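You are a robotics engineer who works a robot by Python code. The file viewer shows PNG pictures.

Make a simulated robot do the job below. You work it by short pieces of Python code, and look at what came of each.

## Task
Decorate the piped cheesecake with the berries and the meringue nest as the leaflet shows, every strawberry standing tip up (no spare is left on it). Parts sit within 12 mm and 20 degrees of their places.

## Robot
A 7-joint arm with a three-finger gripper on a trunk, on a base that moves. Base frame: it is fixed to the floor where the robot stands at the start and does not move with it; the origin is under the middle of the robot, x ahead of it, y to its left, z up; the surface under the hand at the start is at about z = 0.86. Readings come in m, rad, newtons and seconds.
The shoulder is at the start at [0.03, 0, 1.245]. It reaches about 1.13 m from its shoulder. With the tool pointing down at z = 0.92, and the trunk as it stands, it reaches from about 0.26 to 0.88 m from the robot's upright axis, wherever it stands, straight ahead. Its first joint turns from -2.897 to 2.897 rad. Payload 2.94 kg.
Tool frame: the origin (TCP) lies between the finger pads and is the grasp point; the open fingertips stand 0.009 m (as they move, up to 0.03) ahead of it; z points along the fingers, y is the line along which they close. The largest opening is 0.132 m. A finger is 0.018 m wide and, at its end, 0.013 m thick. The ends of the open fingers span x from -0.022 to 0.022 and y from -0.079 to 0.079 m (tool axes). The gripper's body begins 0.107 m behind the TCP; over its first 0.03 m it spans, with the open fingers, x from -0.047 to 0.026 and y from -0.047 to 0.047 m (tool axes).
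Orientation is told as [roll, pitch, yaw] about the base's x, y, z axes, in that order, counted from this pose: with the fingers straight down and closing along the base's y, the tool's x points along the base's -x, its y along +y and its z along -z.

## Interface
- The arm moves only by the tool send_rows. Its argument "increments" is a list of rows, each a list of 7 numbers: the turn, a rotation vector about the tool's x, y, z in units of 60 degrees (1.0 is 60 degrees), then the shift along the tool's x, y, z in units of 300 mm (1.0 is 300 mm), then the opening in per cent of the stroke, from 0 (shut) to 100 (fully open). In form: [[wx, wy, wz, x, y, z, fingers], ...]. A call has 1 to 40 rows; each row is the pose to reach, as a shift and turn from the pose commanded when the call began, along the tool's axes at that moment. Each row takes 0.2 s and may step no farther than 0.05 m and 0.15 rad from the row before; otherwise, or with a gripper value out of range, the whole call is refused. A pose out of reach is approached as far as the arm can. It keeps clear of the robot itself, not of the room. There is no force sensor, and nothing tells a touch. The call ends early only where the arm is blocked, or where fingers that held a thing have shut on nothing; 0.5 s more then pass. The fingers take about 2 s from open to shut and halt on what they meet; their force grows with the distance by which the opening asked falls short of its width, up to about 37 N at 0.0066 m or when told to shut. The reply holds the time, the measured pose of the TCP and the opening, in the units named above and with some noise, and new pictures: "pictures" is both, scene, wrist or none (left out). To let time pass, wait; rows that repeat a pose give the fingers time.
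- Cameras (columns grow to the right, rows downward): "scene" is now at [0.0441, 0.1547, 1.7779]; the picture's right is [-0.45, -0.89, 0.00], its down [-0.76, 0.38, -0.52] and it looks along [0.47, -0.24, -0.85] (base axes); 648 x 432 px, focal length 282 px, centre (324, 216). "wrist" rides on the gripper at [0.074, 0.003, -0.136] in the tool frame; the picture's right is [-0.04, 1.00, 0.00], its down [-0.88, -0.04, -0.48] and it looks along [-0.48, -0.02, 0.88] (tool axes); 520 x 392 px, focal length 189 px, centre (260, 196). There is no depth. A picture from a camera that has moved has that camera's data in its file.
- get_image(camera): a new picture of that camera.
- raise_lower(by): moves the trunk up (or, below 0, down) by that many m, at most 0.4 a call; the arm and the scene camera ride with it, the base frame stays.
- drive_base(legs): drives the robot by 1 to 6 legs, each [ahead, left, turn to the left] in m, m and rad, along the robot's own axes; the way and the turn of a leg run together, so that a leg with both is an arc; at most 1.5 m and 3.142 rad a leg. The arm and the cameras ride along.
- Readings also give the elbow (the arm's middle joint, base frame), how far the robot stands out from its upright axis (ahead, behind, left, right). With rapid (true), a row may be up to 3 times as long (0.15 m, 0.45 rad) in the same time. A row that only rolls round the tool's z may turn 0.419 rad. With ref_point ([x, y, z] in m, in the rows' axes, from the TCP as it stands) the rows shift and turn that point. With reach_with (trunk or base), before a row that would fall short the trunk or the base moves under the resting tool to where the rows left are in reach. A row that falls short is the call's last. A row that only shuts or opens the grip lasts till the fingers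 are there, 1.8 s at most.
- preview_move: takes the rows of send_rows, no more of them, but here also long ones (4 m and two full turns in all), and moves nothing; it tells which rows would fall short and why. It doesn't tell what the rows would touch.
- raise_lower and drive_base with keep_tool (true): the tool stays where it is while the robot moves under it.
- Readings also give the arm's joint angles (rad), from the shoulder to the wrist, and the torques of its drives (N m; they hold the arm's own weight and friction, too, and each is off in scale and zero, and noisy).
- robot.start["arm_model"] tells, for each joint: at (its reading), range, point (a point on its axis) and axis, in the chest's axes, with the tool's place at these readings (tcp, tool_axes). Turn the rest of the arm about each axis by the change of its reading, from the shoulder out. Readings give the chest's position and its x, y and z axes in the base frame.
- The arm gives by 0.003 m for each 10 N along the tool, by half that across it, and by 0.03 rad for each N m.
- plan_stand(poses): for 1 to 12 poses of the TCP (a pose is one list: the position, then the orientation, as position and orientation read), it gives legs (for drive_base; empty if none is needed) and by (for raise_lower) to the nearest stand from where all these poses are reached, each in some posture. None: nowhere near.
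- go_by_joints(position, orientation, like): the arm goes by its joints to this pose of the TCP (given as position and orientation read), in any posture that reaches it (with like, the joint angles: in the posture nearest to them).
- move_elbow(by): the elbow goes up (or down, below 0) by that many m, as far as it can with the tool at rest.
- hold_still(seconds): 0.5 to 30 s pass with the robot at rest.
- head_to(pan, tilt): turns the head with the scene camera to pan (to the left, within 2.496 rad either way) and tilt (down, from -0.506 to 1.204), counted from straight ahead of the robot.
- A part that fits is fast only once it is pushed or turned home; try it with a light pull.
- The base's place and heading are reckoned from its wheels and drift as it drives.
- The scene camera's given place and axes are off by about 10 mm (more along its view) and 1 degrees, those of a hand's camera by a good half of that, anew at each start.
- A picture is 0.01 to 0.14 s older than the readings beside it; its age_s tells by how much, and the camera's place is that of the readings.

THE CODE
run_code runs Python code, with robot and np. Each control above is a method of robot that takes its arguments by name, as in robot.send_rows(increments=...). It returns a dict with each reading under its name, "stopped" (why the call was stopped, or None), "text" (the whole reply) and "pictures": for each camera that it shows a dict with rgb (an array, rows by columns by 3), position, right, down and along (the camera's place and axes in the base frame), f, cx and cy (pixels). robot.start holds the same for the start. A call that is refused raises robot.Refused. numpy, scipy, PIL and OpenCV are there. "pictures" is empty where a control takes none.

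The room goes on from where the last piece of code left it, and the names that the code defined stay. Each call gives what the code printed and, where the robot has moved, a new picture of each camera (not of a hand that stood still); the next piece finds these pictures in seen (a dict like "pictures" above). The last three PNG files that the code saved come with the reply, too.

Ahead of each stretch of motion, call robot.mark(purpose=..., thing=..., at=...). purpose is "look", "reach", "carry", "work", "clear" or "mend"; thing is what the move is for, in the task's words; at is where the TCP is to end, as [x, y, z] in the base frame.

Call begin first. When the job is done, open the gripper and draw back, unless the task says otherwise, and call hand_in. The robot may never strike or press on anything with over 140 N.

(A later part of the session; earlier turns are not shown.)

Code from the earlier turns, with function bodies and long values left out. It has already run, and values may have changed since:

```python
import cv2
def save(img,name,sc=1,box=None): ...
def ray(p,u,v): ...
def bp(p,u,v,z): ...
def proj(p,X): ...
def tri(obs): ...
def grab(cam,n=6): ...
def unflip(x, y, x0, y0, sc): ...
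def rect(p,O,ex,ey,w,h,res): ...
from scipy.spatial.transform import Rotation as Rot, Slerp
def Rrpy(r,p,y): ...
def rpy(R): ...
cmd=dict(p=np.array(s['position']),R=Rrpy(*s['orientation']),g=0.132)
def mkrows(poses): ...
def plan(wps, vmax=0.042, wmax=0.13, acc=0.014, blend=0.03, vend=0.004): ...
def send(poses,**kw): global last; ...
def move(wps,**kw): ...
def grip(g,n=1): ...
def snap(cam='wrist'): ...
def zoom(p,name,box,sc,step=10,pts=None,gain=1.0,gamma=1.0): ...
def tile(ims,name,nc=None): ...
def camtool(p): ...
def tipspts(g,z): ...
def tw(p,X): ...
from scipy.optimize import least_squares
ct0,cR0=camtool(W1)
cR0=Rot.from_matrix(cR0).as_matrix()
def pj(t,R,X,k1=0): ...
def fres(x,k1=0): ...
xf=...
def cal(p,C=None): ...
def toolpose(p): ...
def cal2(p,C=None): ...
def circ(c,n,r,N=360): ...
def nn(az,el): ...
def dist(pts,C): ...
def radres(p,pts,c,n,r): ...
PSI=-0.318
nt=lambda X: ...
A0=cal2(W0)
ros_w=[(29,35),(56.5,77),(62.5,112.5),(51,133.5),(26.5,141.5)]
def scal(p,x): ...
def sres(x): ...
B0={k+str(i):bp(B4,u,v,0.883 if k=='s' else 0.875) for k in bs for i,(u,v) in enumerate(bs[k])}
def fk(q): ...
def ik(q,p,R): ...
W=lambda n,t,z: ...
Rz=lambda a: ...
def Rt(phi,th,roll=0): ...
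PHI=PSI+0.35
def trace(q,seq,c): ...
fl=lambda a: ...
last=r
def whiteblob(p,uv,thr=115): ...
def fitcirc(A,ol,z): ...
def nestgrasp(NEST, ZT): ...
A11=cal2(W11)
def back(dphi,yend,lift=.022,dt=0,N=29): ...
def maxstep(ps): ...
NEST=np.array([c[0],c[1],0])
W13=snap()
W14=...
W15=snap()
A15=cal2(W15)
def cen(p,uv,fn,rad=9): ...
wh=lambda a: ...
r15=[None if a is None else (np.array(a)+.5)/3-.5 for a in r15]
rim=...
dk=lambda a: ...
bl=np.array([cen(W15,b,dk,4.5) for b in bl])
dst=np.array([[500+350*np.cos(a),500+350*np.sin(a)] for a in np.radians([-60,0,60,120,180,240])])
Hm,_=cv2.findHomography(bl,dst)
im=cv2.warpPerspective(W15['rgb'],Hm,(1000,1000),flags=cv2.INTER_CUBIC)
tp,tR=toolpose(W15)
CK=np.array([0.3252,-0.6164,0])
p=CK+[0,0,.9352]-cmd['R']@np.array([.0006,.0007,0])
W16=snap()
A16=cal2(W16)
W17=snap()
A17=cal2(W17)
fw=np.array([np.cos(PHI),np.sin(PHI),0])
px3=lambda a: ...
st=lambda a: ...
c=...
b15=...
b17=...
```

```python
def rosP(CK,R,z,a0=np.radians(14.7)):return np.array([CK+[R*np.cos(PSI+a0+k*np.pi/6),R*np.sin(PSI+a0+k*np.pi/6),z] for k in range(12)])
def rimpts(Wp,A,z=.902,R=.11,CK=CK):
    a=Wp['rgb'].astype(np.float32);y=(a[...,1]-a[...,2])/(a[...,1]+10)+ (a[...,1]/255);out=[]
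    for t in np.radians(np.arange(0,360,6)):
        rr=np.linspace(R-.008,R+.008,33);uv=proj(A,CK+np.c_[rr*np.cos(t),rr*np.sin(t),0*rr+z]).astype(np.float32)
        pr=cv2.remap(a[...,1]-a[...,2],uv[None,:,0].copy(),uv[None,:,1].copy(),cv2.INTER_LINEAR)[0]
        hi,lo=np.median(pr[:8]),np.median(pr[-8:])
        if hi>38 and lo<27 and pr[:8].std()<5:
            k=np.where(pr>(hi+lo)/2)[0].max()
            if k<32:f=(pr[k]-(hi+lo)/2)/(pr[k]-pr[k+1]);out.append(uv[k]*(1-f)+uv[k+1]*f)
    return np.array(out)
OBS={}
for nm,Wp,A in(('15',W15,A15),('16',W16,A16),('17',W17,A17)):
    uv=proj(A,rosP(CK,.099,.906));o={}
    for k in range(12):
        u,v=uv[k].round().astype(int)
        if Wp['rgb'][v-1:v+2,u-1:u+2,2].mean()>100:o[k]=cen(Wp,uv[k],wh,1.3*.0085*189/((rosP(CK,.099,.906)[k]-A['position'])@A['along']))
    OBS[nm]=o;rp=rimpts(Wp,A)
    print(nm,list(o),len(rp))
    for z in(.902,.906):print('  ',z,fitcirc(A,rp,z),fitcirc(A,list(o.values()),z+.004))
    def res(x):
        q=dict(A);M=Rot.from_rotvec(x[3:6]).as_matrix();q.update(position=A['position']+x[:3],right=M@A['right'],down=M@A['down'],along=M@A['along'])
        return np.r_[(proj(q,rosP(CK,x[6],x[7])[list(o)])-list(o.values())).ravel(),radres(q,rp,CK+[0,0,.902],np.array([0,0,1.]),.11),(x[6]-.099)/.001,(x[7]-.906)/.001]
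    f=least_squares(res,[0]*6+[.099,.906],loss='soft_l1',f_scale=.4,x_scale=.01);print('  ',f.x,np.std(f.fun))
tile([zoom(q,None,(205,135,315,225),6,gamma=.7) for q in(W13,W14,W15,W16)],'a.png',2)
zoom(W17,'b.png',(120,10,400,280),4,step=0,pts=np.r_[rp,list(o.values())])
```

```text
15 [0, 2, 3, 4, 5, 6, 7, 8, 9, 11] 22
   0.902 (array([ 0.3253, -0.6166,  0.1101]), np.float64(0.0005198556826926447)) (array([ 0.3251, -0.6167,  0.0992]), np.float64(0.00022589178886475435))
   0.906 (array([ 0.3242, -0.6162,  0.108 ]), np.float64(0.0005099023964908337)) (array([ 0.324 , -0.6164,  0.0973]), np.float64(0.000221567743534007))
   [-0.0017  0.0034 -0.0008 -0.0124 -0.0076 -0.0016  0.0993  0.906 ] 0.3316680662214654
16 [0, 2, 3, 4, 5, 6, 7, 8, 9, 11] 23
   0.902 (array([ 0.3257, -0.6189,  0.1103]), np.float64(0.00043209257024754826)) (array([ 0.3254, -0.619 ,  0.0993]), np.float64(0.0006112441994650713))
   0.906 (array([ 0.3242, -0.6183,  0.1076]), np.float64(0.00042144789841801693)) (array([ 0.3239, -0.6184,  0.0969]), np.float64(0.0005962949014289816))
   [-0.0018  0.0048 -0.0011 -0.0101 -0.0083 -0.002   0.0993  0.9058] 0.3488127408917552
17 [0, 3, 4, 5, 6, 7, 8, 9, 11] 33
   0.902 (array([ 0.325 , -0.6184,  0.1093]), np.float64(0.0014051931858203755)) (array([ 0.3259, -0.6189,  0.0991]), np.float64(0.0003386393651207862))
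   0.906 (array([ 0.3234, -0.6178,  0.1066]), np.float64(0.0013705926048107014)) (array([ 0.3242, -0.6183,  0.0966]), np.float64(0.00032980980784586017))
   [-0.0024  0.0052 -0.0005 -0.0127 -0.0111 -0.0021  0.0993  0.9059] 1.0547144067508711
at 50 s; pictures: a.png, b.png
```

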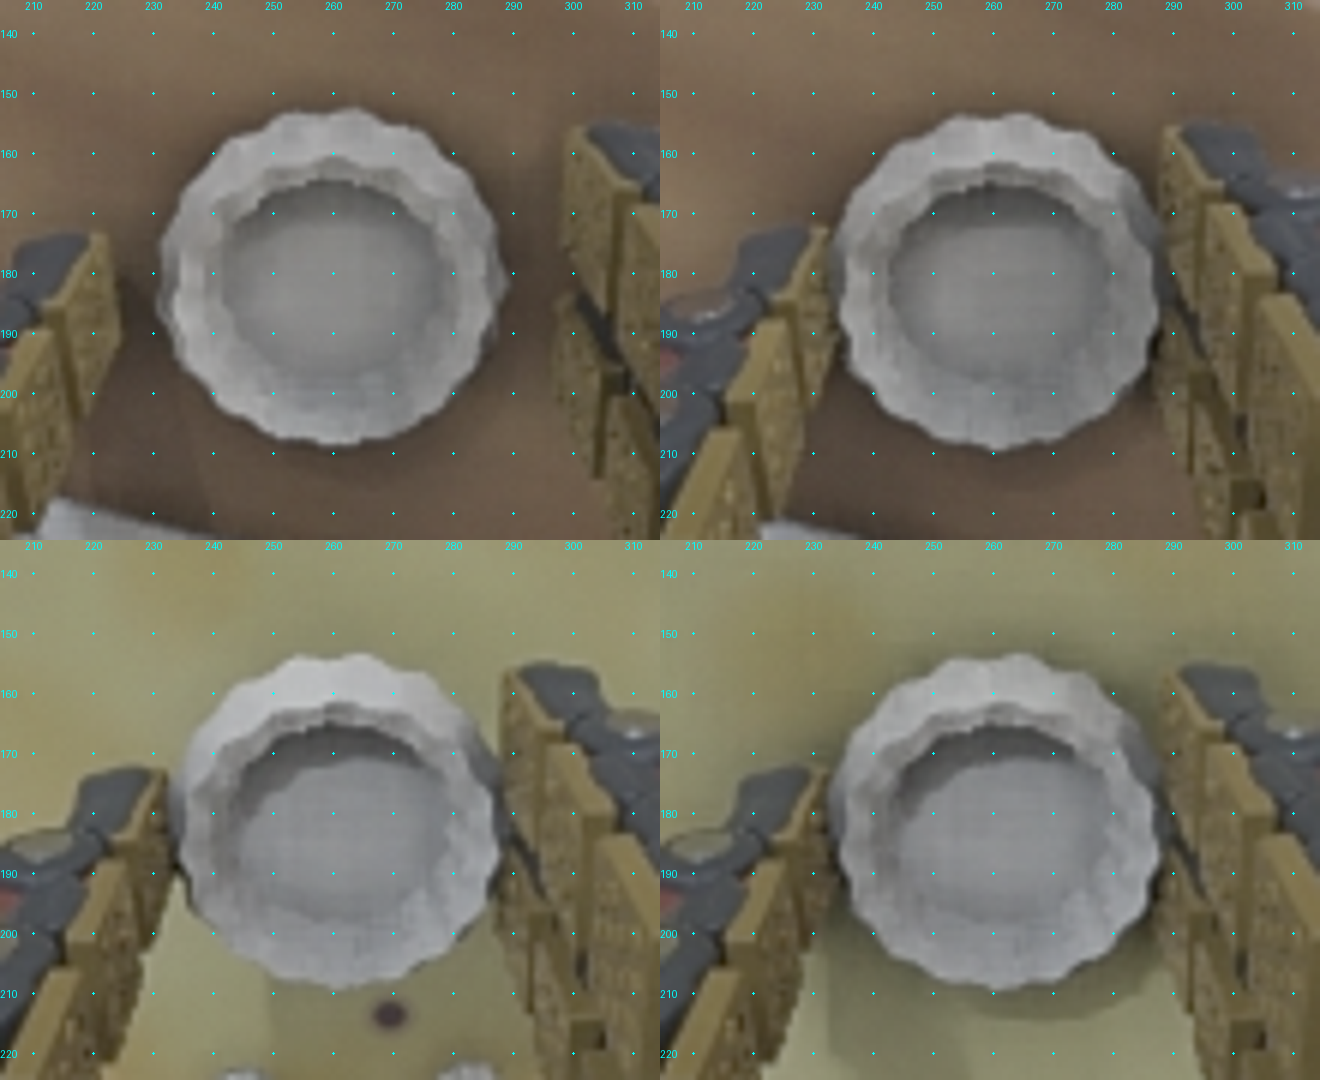

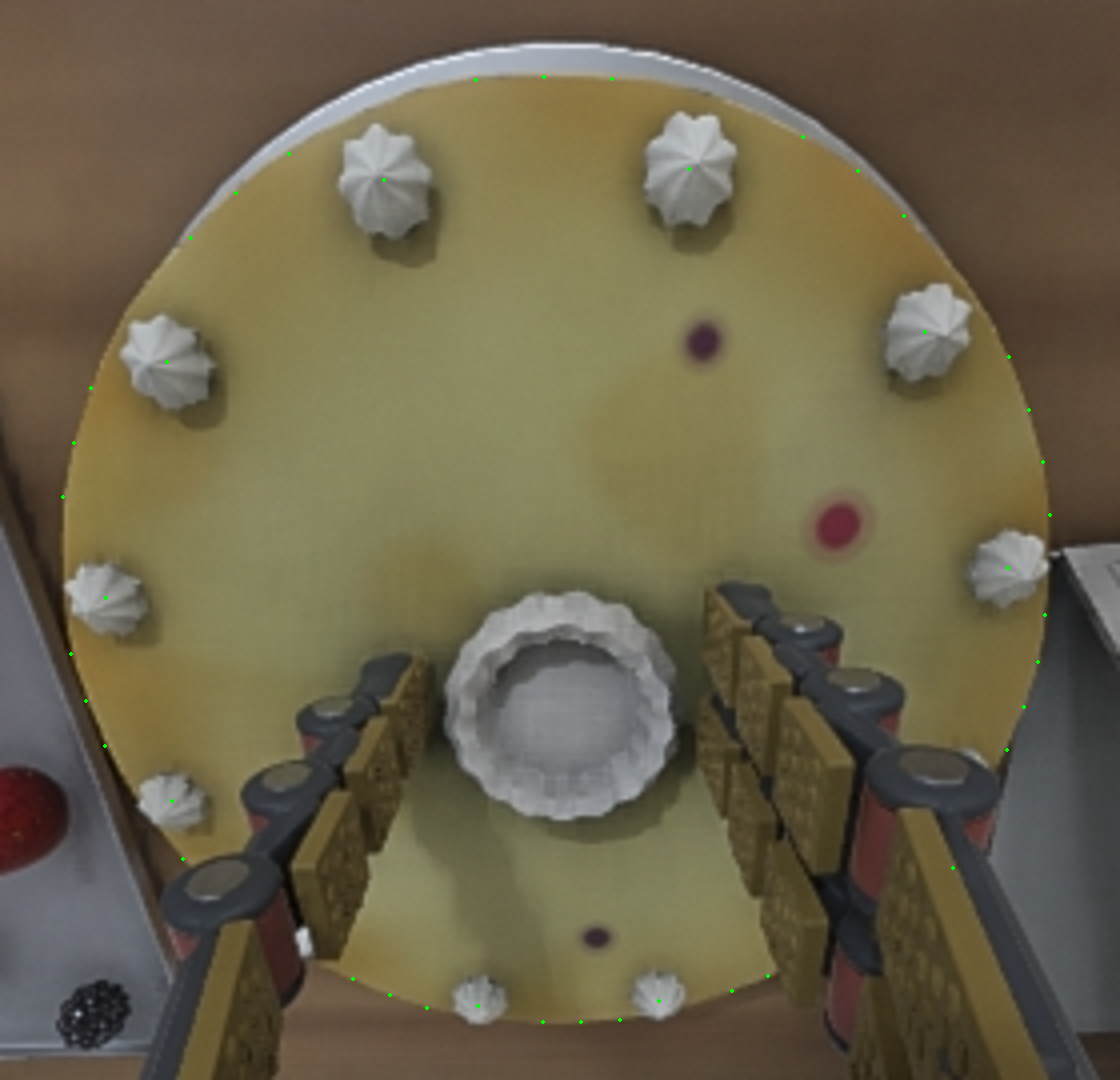

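```python
ZC=0.906;ZTR=0.8635
CK=np.array([0.3242,-0.6178,0]);SC=.1075/.11
RAD=dict(s=.015,r=.0098,b=.0098);ZM=dict(s=.0165,r=.0105,b=.0105)
BER={}
for k in B0:
    z=ZTR+ZM[k[0]];e=[bp(A15,*px3(b15[k]),z)] if k in b15 else [B0[k]+[0,.002,0]]
    if k in b17:e.append(bp(A17,*px3(b17[k]),z))
    BER[k]=np.r_[np.mean(e,0)[:2],0]
A00=np.radians(-0.3)
pol=lambda R,a:CK+R*np.array([np.cos(PSI+A00+np.radians(a)),np.sin(PSI+A00+np.radians(a)),0])
SL={'s':{a:pol(.0875*SC,a) for a in range(-120,181,60)},'r':{a:pol(.048*SC,a) for a in range(-150,180,60)},'b':{a:pol(.0885*SC,a) for a in range(-150,180,60)}}
ROS=[pol(.099*SC,15+30*k) for k in range(12)]
YW=np.radians(np.arange(-175,171,5))
def clear(p,obs,g):
    # least gap between the finger footprints and round obstacles, per yaw (relative to the table)
    out=np.full(len(YW),.05);y=YW+PSI
    for c,r in obs:
        d=(c-p)[:2];X=d[0]*np.cos(y)+d[1]*np.sin(y);Y=-d[0]*np.sin(y)+d[1]*np.cos(y)
        for hw,y0,y1 in((.009,-g/2-.0135,-g/2+.006),(.022,g/2-.006,g/2+.0135)):
            out=np.minimum(out,np.hypot(np.maximum(abs(X)-hw,0),np.maximum(np.maximum(y0-Y,Y-y1),0))-r)
    return out
HANDP=np.array([[x,y,z] for x in(-.055,.035) for y in(-.056,.056) for z in(.137,.17,.21)]+[[.105,y,z] for y in(-.02,.02) for z in(.15,.2)]+[[x,y,.085] for x in(-.024,.024) for y in(-.045,.045)])
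def room(p,z):
    out=[];q=nt(p)
    for y in YW:
        n=q[0]-HANDP[:,0]*np.cos(y)-HANDP[:,1]*np.sin(y);t=q[1]-HANDP[:,0]*np.sin(y)+HANDP[:,1]*np.cos(y);h=z+HANDP[:,2]
        dl=np.hypot(np.maximum(-.352-t,0),np.maximum((.483+(h-.863)*.59-n)*.86,0))
        out.append(min((.70-n).min(),dl.min()))
    return np.array(out)
GP=dict(s=.041,r=.030,b=.030);GR=dict(s=.038,r=.026,b=.026)
def pen(c,rm):return np.maximum(0,.008-c)**2*1e5+np.maximum(0,.003-c)*3000+np.maximum(0,.015-rm)*1000
RP={k:room(BER[k],ZTR) for k in BER};RSL={(t,a):room(SL[t][a],ZC) for t in SL for a in SL[t]}
DY=np.abs(YW[:,None]-YW[None]);TC=0.5*DY+0.5*DY**2
def evalplan(order,slots,full=False):
    left=set(BER);placed=[(CK,.0258)];st=[];info=[]
    for k,a in zip(order,slots):
        t=k[0];left.remove(k);c1=clear(BER[k],[(BER[j],RAD[j[0]]) for j in left],GP[t]);st.append(pen(c1,RP[k]))
        if a is None:c2=np.full(len(YW),.05);st.append(0*c2)
        else:
            c2=clear(SL[t][a],placed+[(r,.002 if t=='s' else .0065) for r in ROS],GR[t]);st.append(pen(c2,RSL[t,a]));placed=placed+[(SL[t][a],RAD[t])]
        info+=[c1,c2]
    V=.5*abs(YW)+.5*YW**2;bk=[]
    for i,c in enumerate(st):
        if i:M=V[:,None]+TC;bk.append(M.argmin(0));V=M.min(0)
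        V=V+c+.03*YW**2
    if not full:return V.min()
    j=V.argmin();js=[j]
    for b in bk[::-1]:j=b[j];js.append(j)
    js=js[::-1]
    return [(k,a,round(np.degrees(YW[js[2*i]])),round(np.degrees(YW[js[2*i+1]])),round(info[2*i][js[2*i]]*1000,1),round(info[2*i+1][js[2*i+1]]*1000,1)) for i,(k,a) in enumerate(zip(order,slots))]
import random,time
order=['s3']+['r%d'%i for i in range(6)]+['s%d'%i for i in(0,1,2,4,5,6)]+['b%d'%i for i in range(6)]
slots=[None]+list(SL['r'])+list(SL['s'])+list(SL['b'])
cur=evalplan(order,slots);best=(cur,order,slots);t0=time.time();it=0
G_=[list(range(1,7)),list(range(7,13)),list(range(13,19))]
while time.time()-t0<45:
    o,sl_=order[:],slots[:];gi=random.randrange(3);m=random.random();i,j=random.sample(G_[gi],2)
    if m<.05:j=random.choice(G_[1]);o[0],o[j]=o[j],o[0]
    else:
        if m<.7:o[i],o[j]=o[j],o[i]
        if m>.35:sl_[i],sl_[j]=sl_[j],sl_[i]
    c=evalplan(o,sl_);T=1.0*(1-(time.time()-t0)/45)**2+1e-3;it+=1
    if c<cur or random.random()<np.exp((cur-c)/T):order,slots,cur=o,sl_,c
    if cur<best[0]:best=(cur,order,slots)
print(it,best[0]);PLAN=evalplan(best[1],best[2],True)
for q in PLAN:print(q,nt(BER[q[0]])[:2])
```

```text
2654 30.07091413715406
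('s1', None, -15, -30, np.float64(16.9), np.float64(50.0)) [ 0.6164 -0.8039]
('r4', -30, -50, -55, np.float64(5.8), np.float64(7.8)) [ 0.4614 -0.7794]
('r0', 150, -30, -5, np.float64(8.3), np.float64(7.6)) [ 0.604 -0.689]
('r5', 30, 0, 5, np.float64(13.8), np.float64(7.8)) [ 0.4119 -0.6496]
('r3', -150, 40, 55, np.float64(4.4), np.float64(6.8)) [ 0.522  -0.7592]
('r2', 90, 60, 65, np.float64(8.1), np.float64(6.5)) [ 0.5221 -0.6885]
('r1', -90, 110, 115, np.float64(7.1), np.float64(6.8)) [ 0.5566 -0.7643]
('s5', 60, 115, 120, np.float64(25.6), np.float64(6.3)) [ 0.4087 -0.7068]
('s3', 0, 90, 65, np.float64(10.7), np.float64(8.3)) [ 0.5147 -0.7972]
('s4', -60, 35, 5, np.float64(23.2), np.float64(8.3)) [ 0.4727 -0.6675]
('s2', -120, 0, -5, np.float64(34.1), np.float64(8.2)) [ 0.5478 -0.6469]
('s6', 180, -35, -65, np.float64(10.2), np.float64(8.2)) [ 0.3997 -0.7827]
('s0', 120, -90, -125, np.float64(26.6), np.float64(8.2)) [ 0.6236 -0.7326]
('b1', 150, -120, -120, np.float64(50.0), np.float64(3.3)) [ 0.5762 -0.816 ]
('b2', -150, -85, -60, np.float64(34.0), np.float64(3.3)) [ 0.5532 -0.7248]
('b0', -90, 0, 0, np.float64(50.0), np.float64(3.3)) [ 0.6302 -0.6502]
('b3', -30, 30, 60, np.float64(8.7), np.float64(3.3)) [ 0.4814 -0.7334]
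('b4', 30, 85, 120, np.float64(38.1), np.float64(3.3)) [ 0.4601 -0.8184]
('b5', 90, 140, 170, np.float64(50.0), np.float64(2.7)) [ 0.4422 -0.7466]
at 50 s; pictures: none, as the robot has not moved
```

```python
SL['r']={a:pol(.046,a) for a in SL['r']};SL['b']={a:pol(.088,a) for a in SL['b']}
PP={(k,j):clear(BER[k],[(BER[j],RAD[j[0]])],GP[k[0]]) for k in BER for j in BER if j!=k}
KS=[(t,a) for t in SL for a in SL[t]]
SS={(u,v):clear(SL[u[0]][u[1]],[(SL[v[0]][v[1]],RAD[v[0]])],GR[u[0]]) for u in KS for v in KS if u!=v}
SB={u:clear(SL[u[0]][u[1]],[(CK,.0258)]+[(r,.002 if u[0]=='s' else .0065) for r in ROS],GR[u[0]]) for u in KS}
def evalplan(order,slots,full=False):
    placed=[];st=[];info=[];big=np.full(len(YW),.05)
    for i,(k,a) in enumerate(zip(order,slots)):
        t=k[0];c1=np.min([big]+[PP[k,j] for j in order[i+1:]],0);st.append(pen(c1,RP[k]))
        if a is None:c2=big;st.append(0*c2)
        else:c2=np.min([SB[t,a]]+[SS[(t,a),v] for v in placed],0);st.append(pen(c2,RSL[t,a]));placed.append((t,a))
        info+=[c1,c2]
    V=.5*abs(YW)+.5*YW**2;bk=[]
    for i,c in enumerate(st):
        if i:
            M=V[:,None]+TC;V=M.min(0)
            if full:bk.append(M.argmin(0))
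        V=V+c+.03*YW**2
    if not full:return V.min()
    j=V.argmin();js=[j]
    for b in bk[::-1]:j=b[j];js.append(j)
    js=js[::-1]
    return [(k,a,round(np.degrees(YW[js[2*i]])),round(np.degrees(YW[js[2*i+1]])),round(float(info[2*i][js[2*i]]*1000),1),round(float(info[2*i+1][js[2*i+1]]*1000),1)) for i,(k,a) in enumerate(zip(order,slots))]
order,slots=best[1],best[2];cur=evalplan(order,slots);best=(cur,order,slots)
for rep in range(3):
  t0=time.time()
  while time.time()-t0<25:
    o,sl_=order[:],slots[:];gi=random.randrange(3);m=random.random();i,j=sorted(random.sample(G_[gi],2))
    if m<.05:j=random.choice(G_[1]);o[0],o[j]=o[j],o[0]
    elif m<.15:o[i:j+1]=o[i:j+1][::-1];sl_[i:j+1]=sl_[i:j+1][::-1]
    else:
        if m<.7:o[i],o[j]=o[j],o[i]
        if m>.4:sl_[i],sl_[j]=sl_[j],sl_[i]
    c=evalplan(o,sl_);T=1.0*(1-(time.time()-t0)/25)**2+1e-3
    if c<cur or random.random()<np.exp((cur-c)/T):order,slots,cur=o,sl_,c
    if cur<best[0]:best=(cur,order,slots)
  print(cur)
PLAN=evalplan(best[1],best[2],True)
for q in PLAN:print(q,nt(BER[q[0]])[:2])
# strawberry profile check
def prof(c,z0,pr):return np.concatenate([circ(c+[0,0,z0+h],np.array([0,0,1.]),r,16) for h,r in pr])
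pr=[(0,.008),(.012,.015),(.024,.0125),(.037,.0005)]
zoom(W15,'a.png',(0,40,180,260),6,gamma=.6,pts=proj(A15,np.concatenate([prof(BER[k],ZTR,pr) for k in('s0','s1','s3','s5','s4')]+[prof(BER[k],ZTR,[(.0105,.0095),(.021,.0005)]) for k in('r4','b5','r0','b0')])),step=0)
```

```text
20.015111206088562
20.338917047588613
20.060641482520325
('s2', None, 10, 25, 13.9, 50.0) [ 0.5478 -0.6469]
('r3', -150, 40, 55, 4.4, 6.8) [ 0.522  -0.7592]
('r5', 150, 25, -5, 13.5, 6.8) [ 0.4119 -0.6496]
('r0', -30, -30, -55, 8.3, 7.0) [ 0.604 -0.689]
('r2', 90, -60, -65, 15.2, 6.8) [ 0.5221 -0.6885]
('r4', -90, -85, -115, 8.1, 5.7) [ 0.4614 -0.7794]
('r1', 30, -115, -125, 10.2, 6.0) [ 0.5566 -0.7643]
('s3', 120, -125, -125, 17.5, 8.2) [ 0.5147 -0.7972]
('s0', 180, -90, -65, 26.6, 8.2) [ 0.6236 -0.7326]
('s4', -120, -35, -5, 25.7, 8.2) [ 0.4727 -0.6675]
('s1', -60, 0, 5, 21.5, 8.2) [ 0.6164 -0.8039]
('s6', 0, 35, 65, 21.9, 8.2) [ 0.3997 -0.7827]
('s5', 60, 90, 120, 21.0, 6.3) [ 0.4087 -0.7068]
('b1', 30, 120, 120, 50.0, 5.7) [ 0.5762 -0.816 ]
('b4', -30, 85, 60, 38.1, 5.7) [ 0.4601 -0.8184]
('b0', -90, 0, 0, 50.0, 5.7) [ 0.6302 -0.6502]
('b3', -150, -30, -60, 8.7, 5.7) [ 0.4814 -0.7334]
('b2', 150, -85, -120, 50.0, 5.7) [ 0.5532 -0.7248]
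('b5', 90, -145, -175, 50.0, 4.2) [ 0.4422 -0.7466]
at 50 s; pictures: a.png
```

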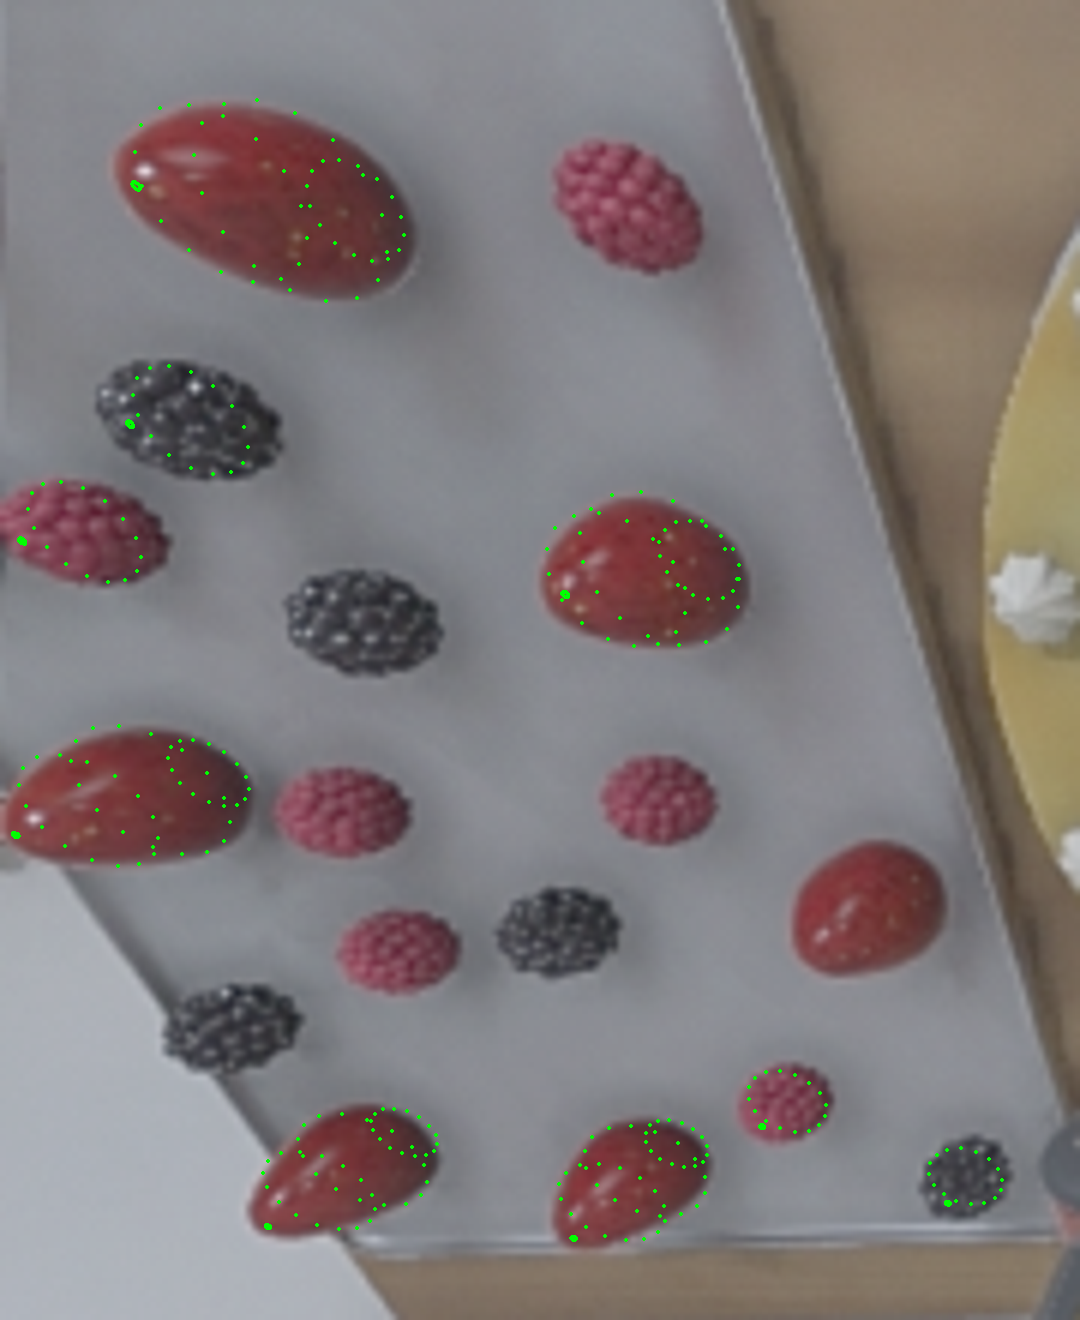

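```python
TIP=0.030
Ry=lambda d:Rt(PSI+np.radians(d),0)
Z=lambda p,z:np.array([p[0],p[1],z])
PROF=dict(s=[(0,.008),(.003,.0118),(.007,.014),(.012,.0149),(.018,.0142),(.024,.0122),(.030,.009),(.035,.0055),(.039,.0005)])
for t,r_,h_ in(('r',.0098,.021),('b',.0102,.022)):PROF[t]=[(h_/2*(1-np.cos(a)),r_*np.sin(a)+1e-4) for a in np.linspace(0,np.pi,11)]
def mask(Wp,t):
    a=cv2.GaussianBlur(Wp['rgb'].astype(np.float32),(0,0),.6)
    if t=='b':
        m=(a.max(2)<58)&(a[...,0]<a[...,2]*1.25+3)
    else:m=(a[...,0]>1.55*a[...,1]+4)
    return cv2.morphologyEx(m.astype(np.uint8),cv2.MORPH_CLOSE,np.ones((3,3),np.uint8))
def hullc(P):
    h=cv2.convexHull(np.float32(P));M=cv2.moments(h);return np.array([M['m10'],M['m01']])/M['m00'],M['m00'],h[:,0]
def locate(Wp,t,c,z0,grow=1.45):
    A=cal2(Wp);c=Z(c,0);m=mask(Wp,t);yy,xx=np.mgrid[:392,:520]
    for it in range(3):
        mc,ma,h=hullc(proj(A,prof(c,z0,PROF[t])));roi=np.zeros_like(m);cv2.fillConvexPoly(roi,np.int32(np.round(mc+(h-mc)*grow)),1)
        n,l,stt,_=cv2.connectedComponentsWithStats(m*roi)
        if n<2:return c,0,h
        k=1+stt[1:,4].argmax();P=np.c_[xx[l==k],yy[l==k]];P=np.concatenate([P+d for d in([.3,0],[-.3,0],[0,.3],[0,-.3])])
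        oc,oa,_=hullc(P);c=c+bp(A,*oc,z0+ZM[t])-bp(A,*mc,z0+ZM[t])
    return c,np.sqrt(oa/ma),hullc(proj(A,prof(c,z0,PROF[t])))[2]
k='s2';robot.mark(purpose='reach',thing='strawberry',at=fl(Z(BER[k],ZTR+.012+TIP)))
p=cmd['p']
move([(Z(p,.975),None,None),(Z(BER[k],.975),Ry(10),GP['s']),(Z(BER[k],.948),None,None)],blend=.025)
W18=snap();A18=cal2(W18);tp,tR=toolpose(W18);print(tp-cmd['p'],rpy(tR),last['joint torques'])
hs=[]
for j in BER:
    c,sc,h=locate(W18,j[0],BER[j],ZTR);hs.append(h);print(j,np.round(nt(c-BER[j])*1000,1),round(sc,2))
zoom(W18,'a.png',(20,0,330,270),4,gamma=.7,step=0,pts=np.concatenate(hs))
```

```text
t 52.7 pos [0.3143, -0.7845, 0.9485] err mm [-3.8  1.2  0.5] rpy [0.002, 0.003, -0.143] open 0.0412
[ 0.0004 -0.0011 -0.0008] [ 0.001   0.003  -0.1421] [0.1, -29.95, -19.45, -9.54, -0.32, -0.12, 0.2]
s0 [  3.7 -11.    0. ] 0.92
s1 [  3.8 -12.1   0. ] 0.93
s2 [ 2.7 -8.2  0. ] 0.91
s3 [ 3.  -9.3  0. ] 0.93
s4 [ 2.2 -7.4  0. ] 0.89
s5 [15.6 -4.4  0. ] 0.1
s6 [0. 0. 0.] 0
r0 [0. 0. 0.] 0
r1 [ 3.2 -9.9  0. ] 0.96
r2 [ 1.9 -7.5  0. ] 0.97
r3 [ 2.2 -8.7  0. ] 0.98
r4 [ 1.8 -7.9  0. ] 0.98
r5 [ 6.  -4.4  0. ] 0.66
b0 [ 3.2 -7.6  0. ] 0.99
b1 [  3.5 -11.1   0. ] 1.14
b2 [ 2.5 -7.3  0. ] 0.99
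b3 [ 1.6 -6.2  0. ] 1.01
b4 [ 1.8 -6.2  0. ] 1.11
b5 [ 1.8 -5.7  0. ] 1.03
at 53 s; pictures: scene, wrist, a.png
```

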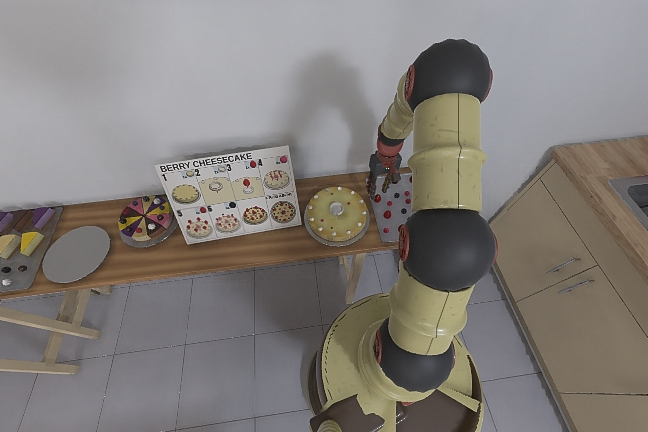

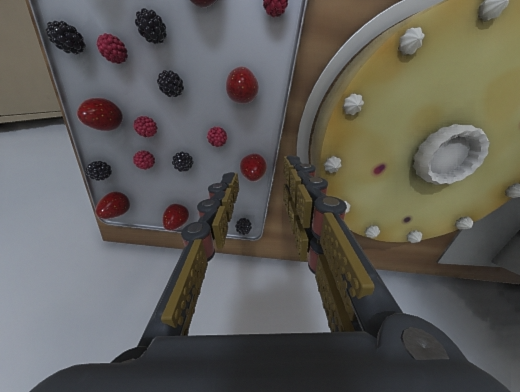

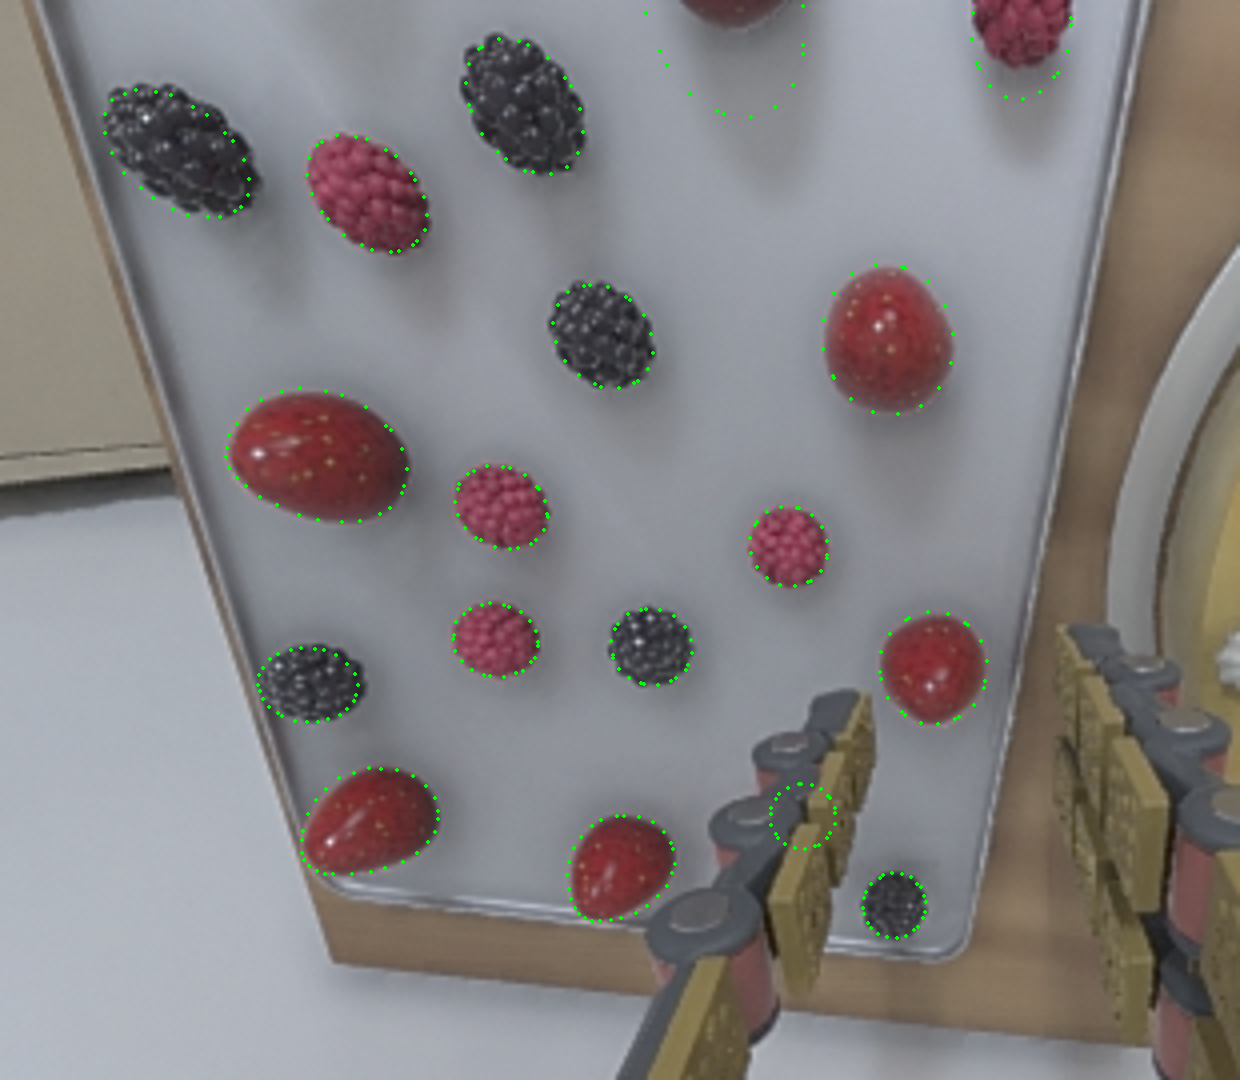

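```python
def blobc(Wp,t,uv,rad):
    m=mask(Wp,t);yy,xx=np.mgrid[:392,:520];m=m*((xx-uv[0])**2+(yy-uv[1])**2<rad**2)
    n,l,stt,_=cv2.connectedComponentsWithStats(m.astype(np.uint8));k=1+stt[1:,4].argmax();return hullc(np.c_[xx[l==k],yy[l==k]])[0]
px4=lambda a:(np.array(a,float)+.5)/4-.5+[20,0]
b18=dict(r1=(496,640),r2=(789,546),r3=(502,507),r4=(368,193),b0=(895,905),b1=(313,683),b2=(652,647),b3=(602,335),b5=(523,104),s0=(621,867),s1=(370,821),s2=(933,668),s3=(318,456),s4=(888,339))
V={'15':W15,'16':W16,'17':W17,'18':W18};O=[]
for k in b15:O.append(('15',k,px3(b15[k])))
for k in b17:O.append(('17',k,px3(b17[k])))
for k in b18:O.append(('18',k,px4(b18[k])))
uv=proj(A18,rosP(CK,.099,.906));o={}
for k in range(12):
    u,v=uv[k].round().astype(int)
    if 14<v and u<505 and W18['rgb'][v-1:v+2,u-1:u+2,2].mean()>90 and k not in(9,10):o[k]=cen(W18,uv[k],wh,1.6*.0085*189/((rosP(CK,.099,.906)[k]-A18['position'])@A18['along']))
OBS['18']=o;print(o)
for nm in OBS:
    for k,uv in OBS[nm].items():
        if not(nm=='16' and k==2):O.append((nm,'o%d'%k,uv))
for i,(a,b) in enumerate([((873,263),(887,286)),((954,375),(988,424)),((809,642),(807,733))]):
    O+=[('15','t%d'%i,cen(W15,px3(a),st,6)),('17','t%d'%i,cen(W17,px3(b),st,7))]
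O+=[('18','t2',cen(W18,(407,220),st,6)),('15','c0',px3((203,785))),('17','c0',px3((123,865))),('18','c0',px4((331,962))),('15','l0',np.array((366,131.7))),('17','l0',px3((1150,444)))]
names=sorted({o[1] for o in O});types=sorted({n[0] for n in names});z0=dict(b=.872,r=.872,s=.878,o=.906,t=.902,c=.86,l=.865)
X0={}
for nm,k,uv in O:X0[k]=bp(cal2(V[nm]),*uv,z0[k[0]])[:2]
TP={nm:toolpose(V[nm]) for nm in V}
def unpack(x):
    return x[:15],x[15:19],x[19:43].reshape(4,6),dict(zip(types,x[43:43+len(types)])),dict(zip(names,x[43+len(types):].reshape(-1,2)))
def pj2(t,R,X,I):
    d=(np.array(X)-t)@R;n=d[...,:2]/d[...,2:];n=n*(1+I[1]*(n**2).sum(-1,keepdims=True));return n*188.9*(1+I[0])+[259.5+I[2],195.5+I[3]]
def bares(x,sig):
    global pj
    fx,I,dv,zs,XY=unpack(x);t=ct0+fx[:3];R=Rot.from_rotvec(fx[3:6]).as_matrix()@cR0;C={}
    for i,nm in enumerate(V):
        Rr=Rot.from_rotvec(dv[i,3:]).as_matrix()@TP[nm][1];C[nm]=(TP[nm][0]+dv[i,:3]+Rr@t,Rr@R)
    e=np.concatenate([pj2(*C[nm],np.r_[XY[k],zs[k[0]]],I)-uv for nm,k,uv in O])
    pj=lambda t,R,X,k1=0:pj2(t,R,X,I)
    return np.r_[e/.35,fres(fx)/1.0,(fx[6]-.009)*1e4,fx[:3]/.006,fx[3:6]/.01,I/sig,(dv[:,:3]/.001).ravel(),(dv[:,3:]/.002).ravel()]
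xi=np.r_[xf[:15],np.zeros(28),[z0[t] for t in types],np.concatenate([X0[n] for n in names])]
for sig in([1e-5]*4,[.02,.02,2,2]):
    f=least_squares(bares,xi,args=(np.array(sig),),x_scale='jac',loss='soft_l1');fx,I,dv,zs,XY=unpack(f.x)
    print('cost',f.cost,'px',np.std(f.fun[:2*len(O)])*.35,'\ncam',fx,'\nI',I,'\n',dv*1000,{k:round(v,4) for k,v in zs.items()})
    if sig[0]<1e-3:fA=f
fB=f
```

```text
{0: array([414.3258, 238.7129]), 1: array([466.9002, 227.2352]), 7: array([410.8499,  39.9481]), 8: array([353.0245, 103.5849]), 11: array([371.3772, 233.1708])}
cost 52.60968736613434 px 0.23108064662173428 
cam [-0.0073 -0.0031  0.0091 -0.0036  0.0065 -0.0048  0.009  -0.0164 -0.023
 -0.0423 -0.0486 -0.0678  0.016   0.0082  0.0125] 
I [-0.  0. -0.  0.] 
 [[ 0.0127 -1.4595  0.3702 -1.6465 -1.6524 -0.3086]
 [ 0.142   0.4171 -0.0655  0.172  -0.6554 -0.1489]
 [-0.0681  0.3878  0.5109 -0.4976 -0.3545 -0.6052]
 [-0.0858  0.0787 -1.0898 -0.264   1.1419  1.3273]] {'b': np.float64(0.8686), 'c': np.float64(0.8486), 'l': np.float64(0.8409), 'o': np.float64(0.9051), 'r': np.float64(0.8672), 's': np.float64(0.8727), 't': np.float64(0.9009)}
cost 48.05754062321667 px 0.22622027291200345 
cam [-0.0087 -0.003   0.01   -0.0012  0.0059 -0.0035  0.009  -0.0167 -0.0232
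 -0.0426 -0.0489 -0.0679  0.016   0.0082  0.0125] 
I [-0.015  -0.0001 -0.4075  1.2627] 
 [[ 0.4295 -1.5817  0.0417 -1.3566 -1.5392 -0.0292]
 [ 0.1422  0.4627 -0.0737  0.317  -0.4396  0.1848]
 [-0.1199  0.4231  0.5108  0.2807  0.3137 -0.3072]
 [-0.458   0.0357 -0.4669 -0.6847  2.2269  0.4501]] {'b': np.float64(0.87), 'c': np.float64(0.8504), 'l': np.float64(0.8421), 'o': np.float64(0.9059), 'r': np.float64(0.8686), 's': np.float64(0.8741), 't': np.float64(0.9019)}
at 53 s; pictures: none, as the robot has not moved
```

```python
fx,I,dv,zs,XY=unpack(fA.x);CAL=dict(t=ct0+fx[:3],R=Rot.from_rotvec(fx[3:6]).as_matrix()@cR0)
ZTR=0.858;ZC=0.902
A18=cal2(W18);sh=[]
for j in BER:
    if j in XY:n_=np.r_[XY[j],0];sh.append(n_-BER[j]);BER[j]=n_
BER['b4']=locate(W18,'b',BER['b4'],ZTR)[0];BER['s6']=BER['s6']+np.mean(sh,0)
for j in b18:print(j,np.round(nt(locate(W18,j[0],BER[j],ZTR)[0]-BER[j])*1000,1)[:2],end='; ')
ks=[n for n in names if n[0]=='o'];f=least_squares(lambda x:(rosP(np.r_[x[:2],0],x[2],0,x[3])[[int(n[1:]) for n in ks],:2]-[XY[n] for n in ks]).ravel(),[*CK[:2],.099,.25]);print('\ncake',f.x,np.degrees(f.x[3]),np.std(f.fun))
CK=np.r_[f.x[:2],0];A00=f.x[3]-np.radians(15)
print('nest',bp(cal2(W17),260,186,.909),bp(A18,452,154,.909))
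print('rim',[nt(bp(A18,*px4(a),.864)) for a in[(1150,10),(970,935),(920,958),(350,897),(300,860),(35,10)]])
c=locate(W18,'s',BER['s2'],ZTR)[0];BER['s2']=c
cmd['p']=cmd['p']+.5*(tp-cmd['p'])
g=Z(c,ZTR+.0125+TIP)
move([(Z(c,.935),None,None),(g,None,None)],vmax=0.016,acc=0.008,vend=0.003,blend=.01);print(last['joint torques'])
W19=snap();c2,sc,h=locate(W19,'s',c,ZTR);tp,tR=toolpose(W19);off=(Z(c2,ZTR+.012)-tp)@tR;print(tp-g,off,sc)
if abs(off[0])<.004 and abs(off[1])<.005 and sc>.8:grip(0.0255,1)
W20=snap();print(toolpose(W20)[0]-g,last['joint torques'])
tile([zoom(q,None,(215,140,305,225),8,gamma=.7,pts=h) for q in(W19,W20)],'a.png')
```

```text
r1 [ 0.3 -0.1]; r2 [0.1 0.1]; r3 [0.2 0.3]; r4 [0.4 0.5]; b0 [ 0.8 -0.6]; b1 [ 0.8 -2. ]; b2 [ 0.6 -0.2]; b3 [0.5 0.3]; b5 [0.6 0.5]; s0 [-0.2 -0.8]; s1 [-0.2 -0.3]; s2 [ 0.3 -0.1]; s3 [0.5 0.4]; s4 [ 0.8 -0.1]; 
cake [ 0.3272 -0.619   0.1005  0.2559] 14.659398013662358 0.0013817908394701392
nest [ 0.3278 -0.619   0.909 ] [ 0.3291 -0.614   0.909 ]
rim [array([ 0.4094, -0.6277,  0.864 ]), array([ 0.6522, -0.6304,  0.864 ]), array([ 0.6649, -0.6467,  0.864 ]), array([ 0.6637, -0.8428,  0.864 ]), array([ 0.6502, -0.8556,  0.864 ]), array([ 0.4405, -0.8536,  0.864 ])]
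t 54.4 pos [0.3163, -0.7932, 0.8997] err mm [-4.3  2.1 -0.8] rpy [0.002, 0.002, -0.143] open 0.0412
[-0.07, -32.27, -19.51, -9.06, -0.16, -0.13, 0.09]
[-0.0025 -0.0002 -0.0021] [-0.0013 -0.      0.0284] 0.931441754137934
t 55.7 pos [0.3173, -0.7944, 0.8993] err mm [-3.3  0.9 -1.2] rpy [0.004, 0.005, -0.143] open 0.0297
[-0.0034  0.0012 -0.0009] [-0.79, -32.73, -19.52, -8.3, -0.26, -0.11, 0.2]
at 56 s; pictures: scene, wrist, a.png
```

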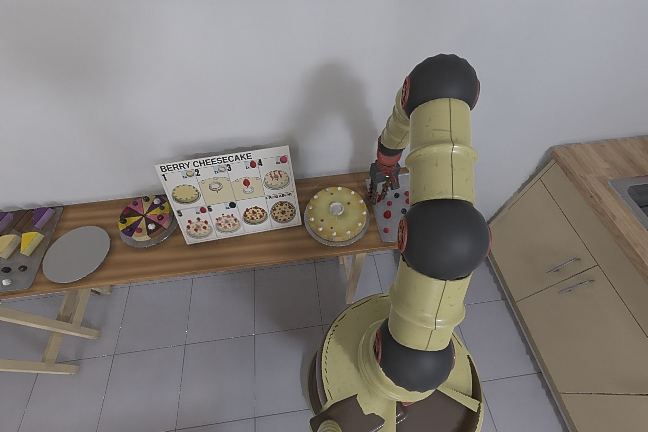

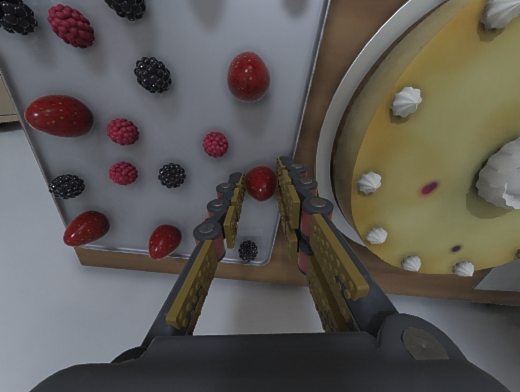

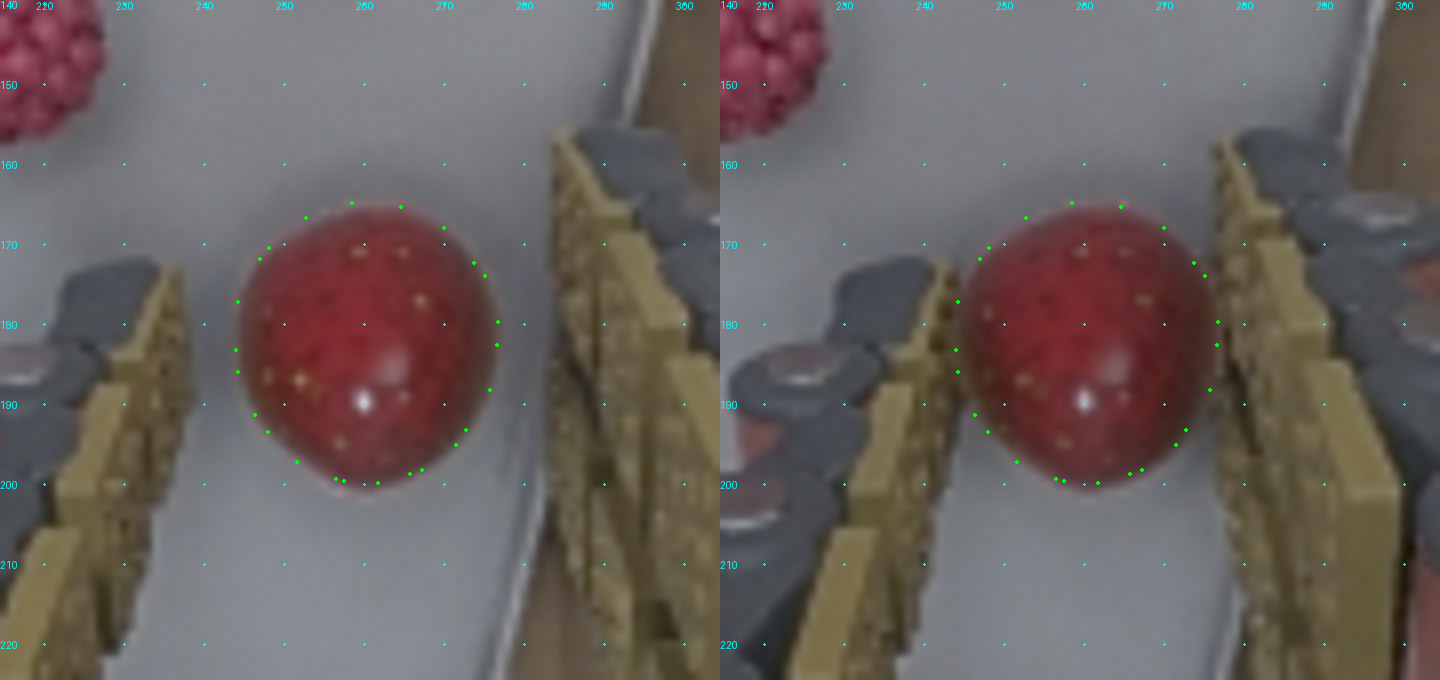

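```python
gz=(toolpose(W19)[0][2]+toolpose(W20)[0][2])/2
cmd['p']=cmd['p']+np.array([-.001,0,-.0007])
NC=np.array([0.3278,-0.6185,0])
robot.mark(purpose='carry',thing='strawberry',at=fl(Z(NC,gz+.0475)))
move([(Z(g,.99),None,None),(Z(NC,.995),Ry(25),None),(Z(NC,.968),None,None)],blend=.035)
W21=snap();A21=cal2(W21);tp,tR=toolpose(W21);print(tp-cmd['p'],rpy(tR),last['joint torques'])
def findcake(Wp,pr=False):
    A=cal2(Wp);P=rosP(CK,.1,ZC+.0035,A00+np.radians(15));uv=proj(A,P);d=[];w0=wh(Wp['rgb'].astype(float))*(Wp['rgb'][...,2]>80);yy,xx=np.mgrid[:392,:520];us=[]
    for k in range(12):
        u,v=uv[k].round().astype(int);rad=.0085*189/((P[k]-A['position'])@A['along'])
        if not(1.6*rad<v<380 and 1.6*rad<u<520-1.6*rad) or w0[v-1:v+2,u-1:u+2].mean()<.6:continue
        c=P[k].copy()
        for _ in range(4):
            roi=np.zeros((392,520),np.uint8);cv2.fillConvexPoly(roi,np.int32(np.round(proj(A,circ(c,np.array([0,0,1.]),.0095,16))*16)),1,shift=4)
            w=w0*roi;q=np.array([(w*xx).sum(),(w*yy).sum()])/w.sum();c=bp(A,*q,P[k][2])
        fr=w.sum()/roi.sum()
        if pr:print(k,np.round((c-P[k])*1000,1),round(fr,2))
        if .35<fr<.75:d.append(c-P[k]);us.append(q)
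    if len(d)<2:return np.zeros(3),0,0
    return np.median(d,0),len(d),np.median(np.abs(np.array(d)-np.median(d,0)),0).max()
print(findcake(W21,True))
zoom(W21,'a.png',(205,125,315,225),9,gamma=.7,pts=proj(A21,circ(Z(NC,.908),np.array([0,0,1.]),.026,24)))
```

```text
t 58.2 pos [0.3272, -0.6169, 0.9673] err mm [-0.6  1.6 -0.7] rpy [0.003, 0.003, 0.11] open 0.0297
[ 0.0022  0.0007 -0.0015] [0.0008 0.0019 0.1138] [-0.89, -28.08, -18.7, -8.67, -0.29, -0.23, 0.22]
0 [-2.3  1.6  0. ] 0.61
3 [-0.4  0.7  0. ] 0.58
4 [0.2 0.4 0. ] 0.57
5 [0.6 0.9 0. ] 0.61
6 [-0.9  1.2  0. ] 0.66
7 [0.8 1.5 0. ] 0.59
8 [0.5 1.8 0. ] 0.56
9 [-0.3  2.2  0. ] 0.61
10 [-0.9  2.3  0. ] 0.57
(array([-0.0003,  0.0015,  0.    ]), 9, np.float64(0.0006548071020653357))
at 58 s; pictures: scene, wrist, a.png
```

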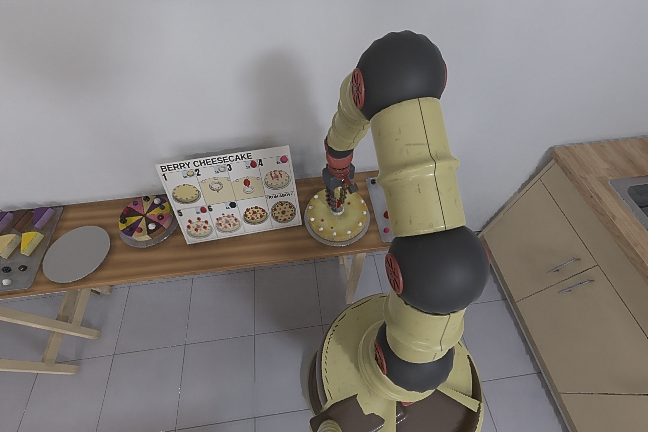

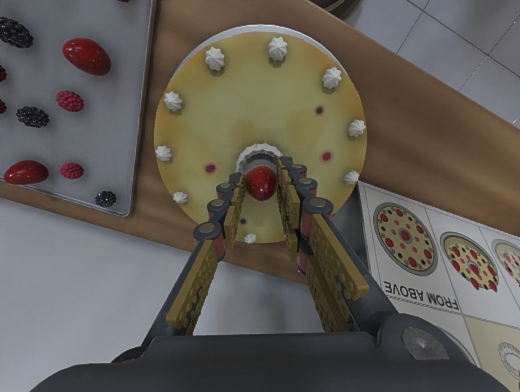

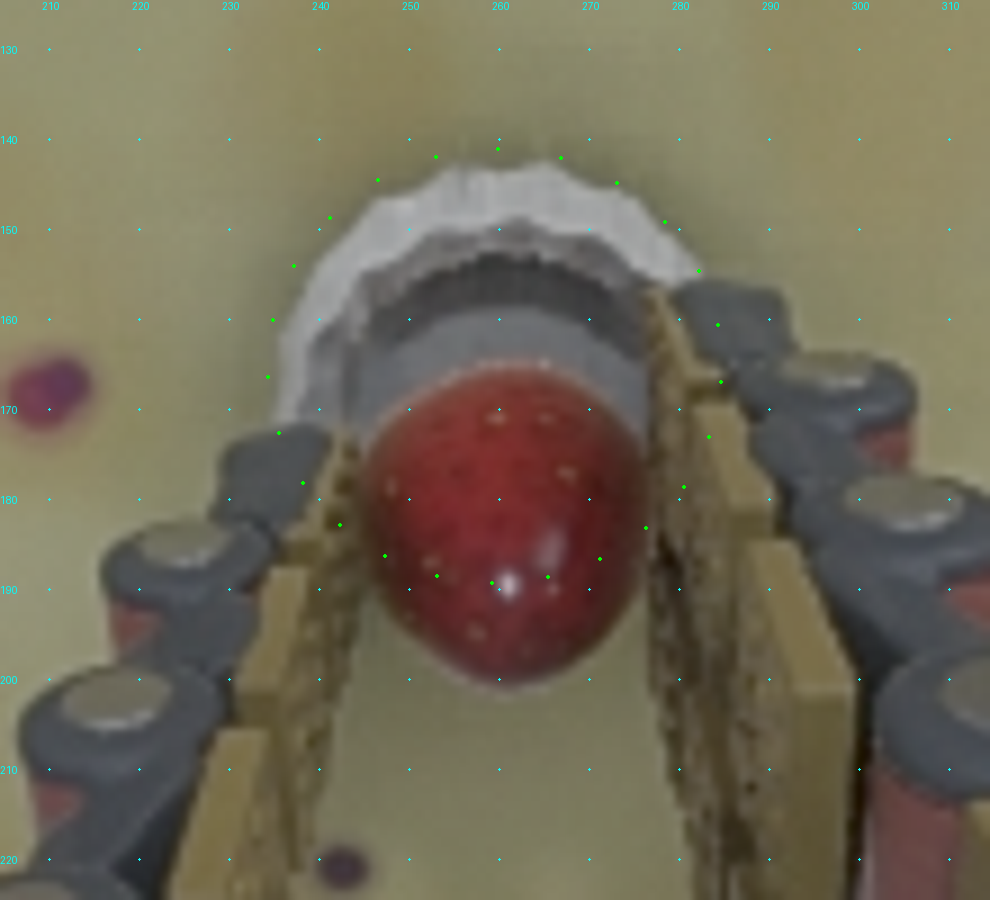

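```python
p=cmd['p']+np.array([-.002,-.0002,-.019])
move([(p,None,None)],vmax=0.008,acc=0.006,vend=0.002)
W22=snap();print(toolpose(W22)[0],last['joint torques'])
robot.mark(purpose='clear',thing='strawberry',at=fl(Z(p,.995)))
grip(GR['s'],1)
W23=snap();print(toolpose(W23)[0],last['joint torques'])
tile([zoom(q,None,(215,140,305,225),8,gamma=.7) for q in(W22,W23)],'a.png')
```

```text
t 59.3 pos [0.3236, -0.6179, 0.9542] err mm [-2.2  0.8  5.2] rpy [0.001, 0.001, 0.112] open 0.0297
[ 0.3262 -0.6162  0.9533] [-1.28, -23.25, -15.2, -6.03, 0.07, -0.25, 0.06]
t 60.1 pos [0.3236, -0.6176, 0.9539] err mm [-2.2  1.1  4.9] rpy [-0.001, 0.001, 0.112] open 0.0375
[ 0.3257 -0.6166  0.9534] [-1.8, -23.43, -15.48, -6.42, -0.1, -0.44, 0.21]
at 60 s; pictures: scene, wrist, a.png
```

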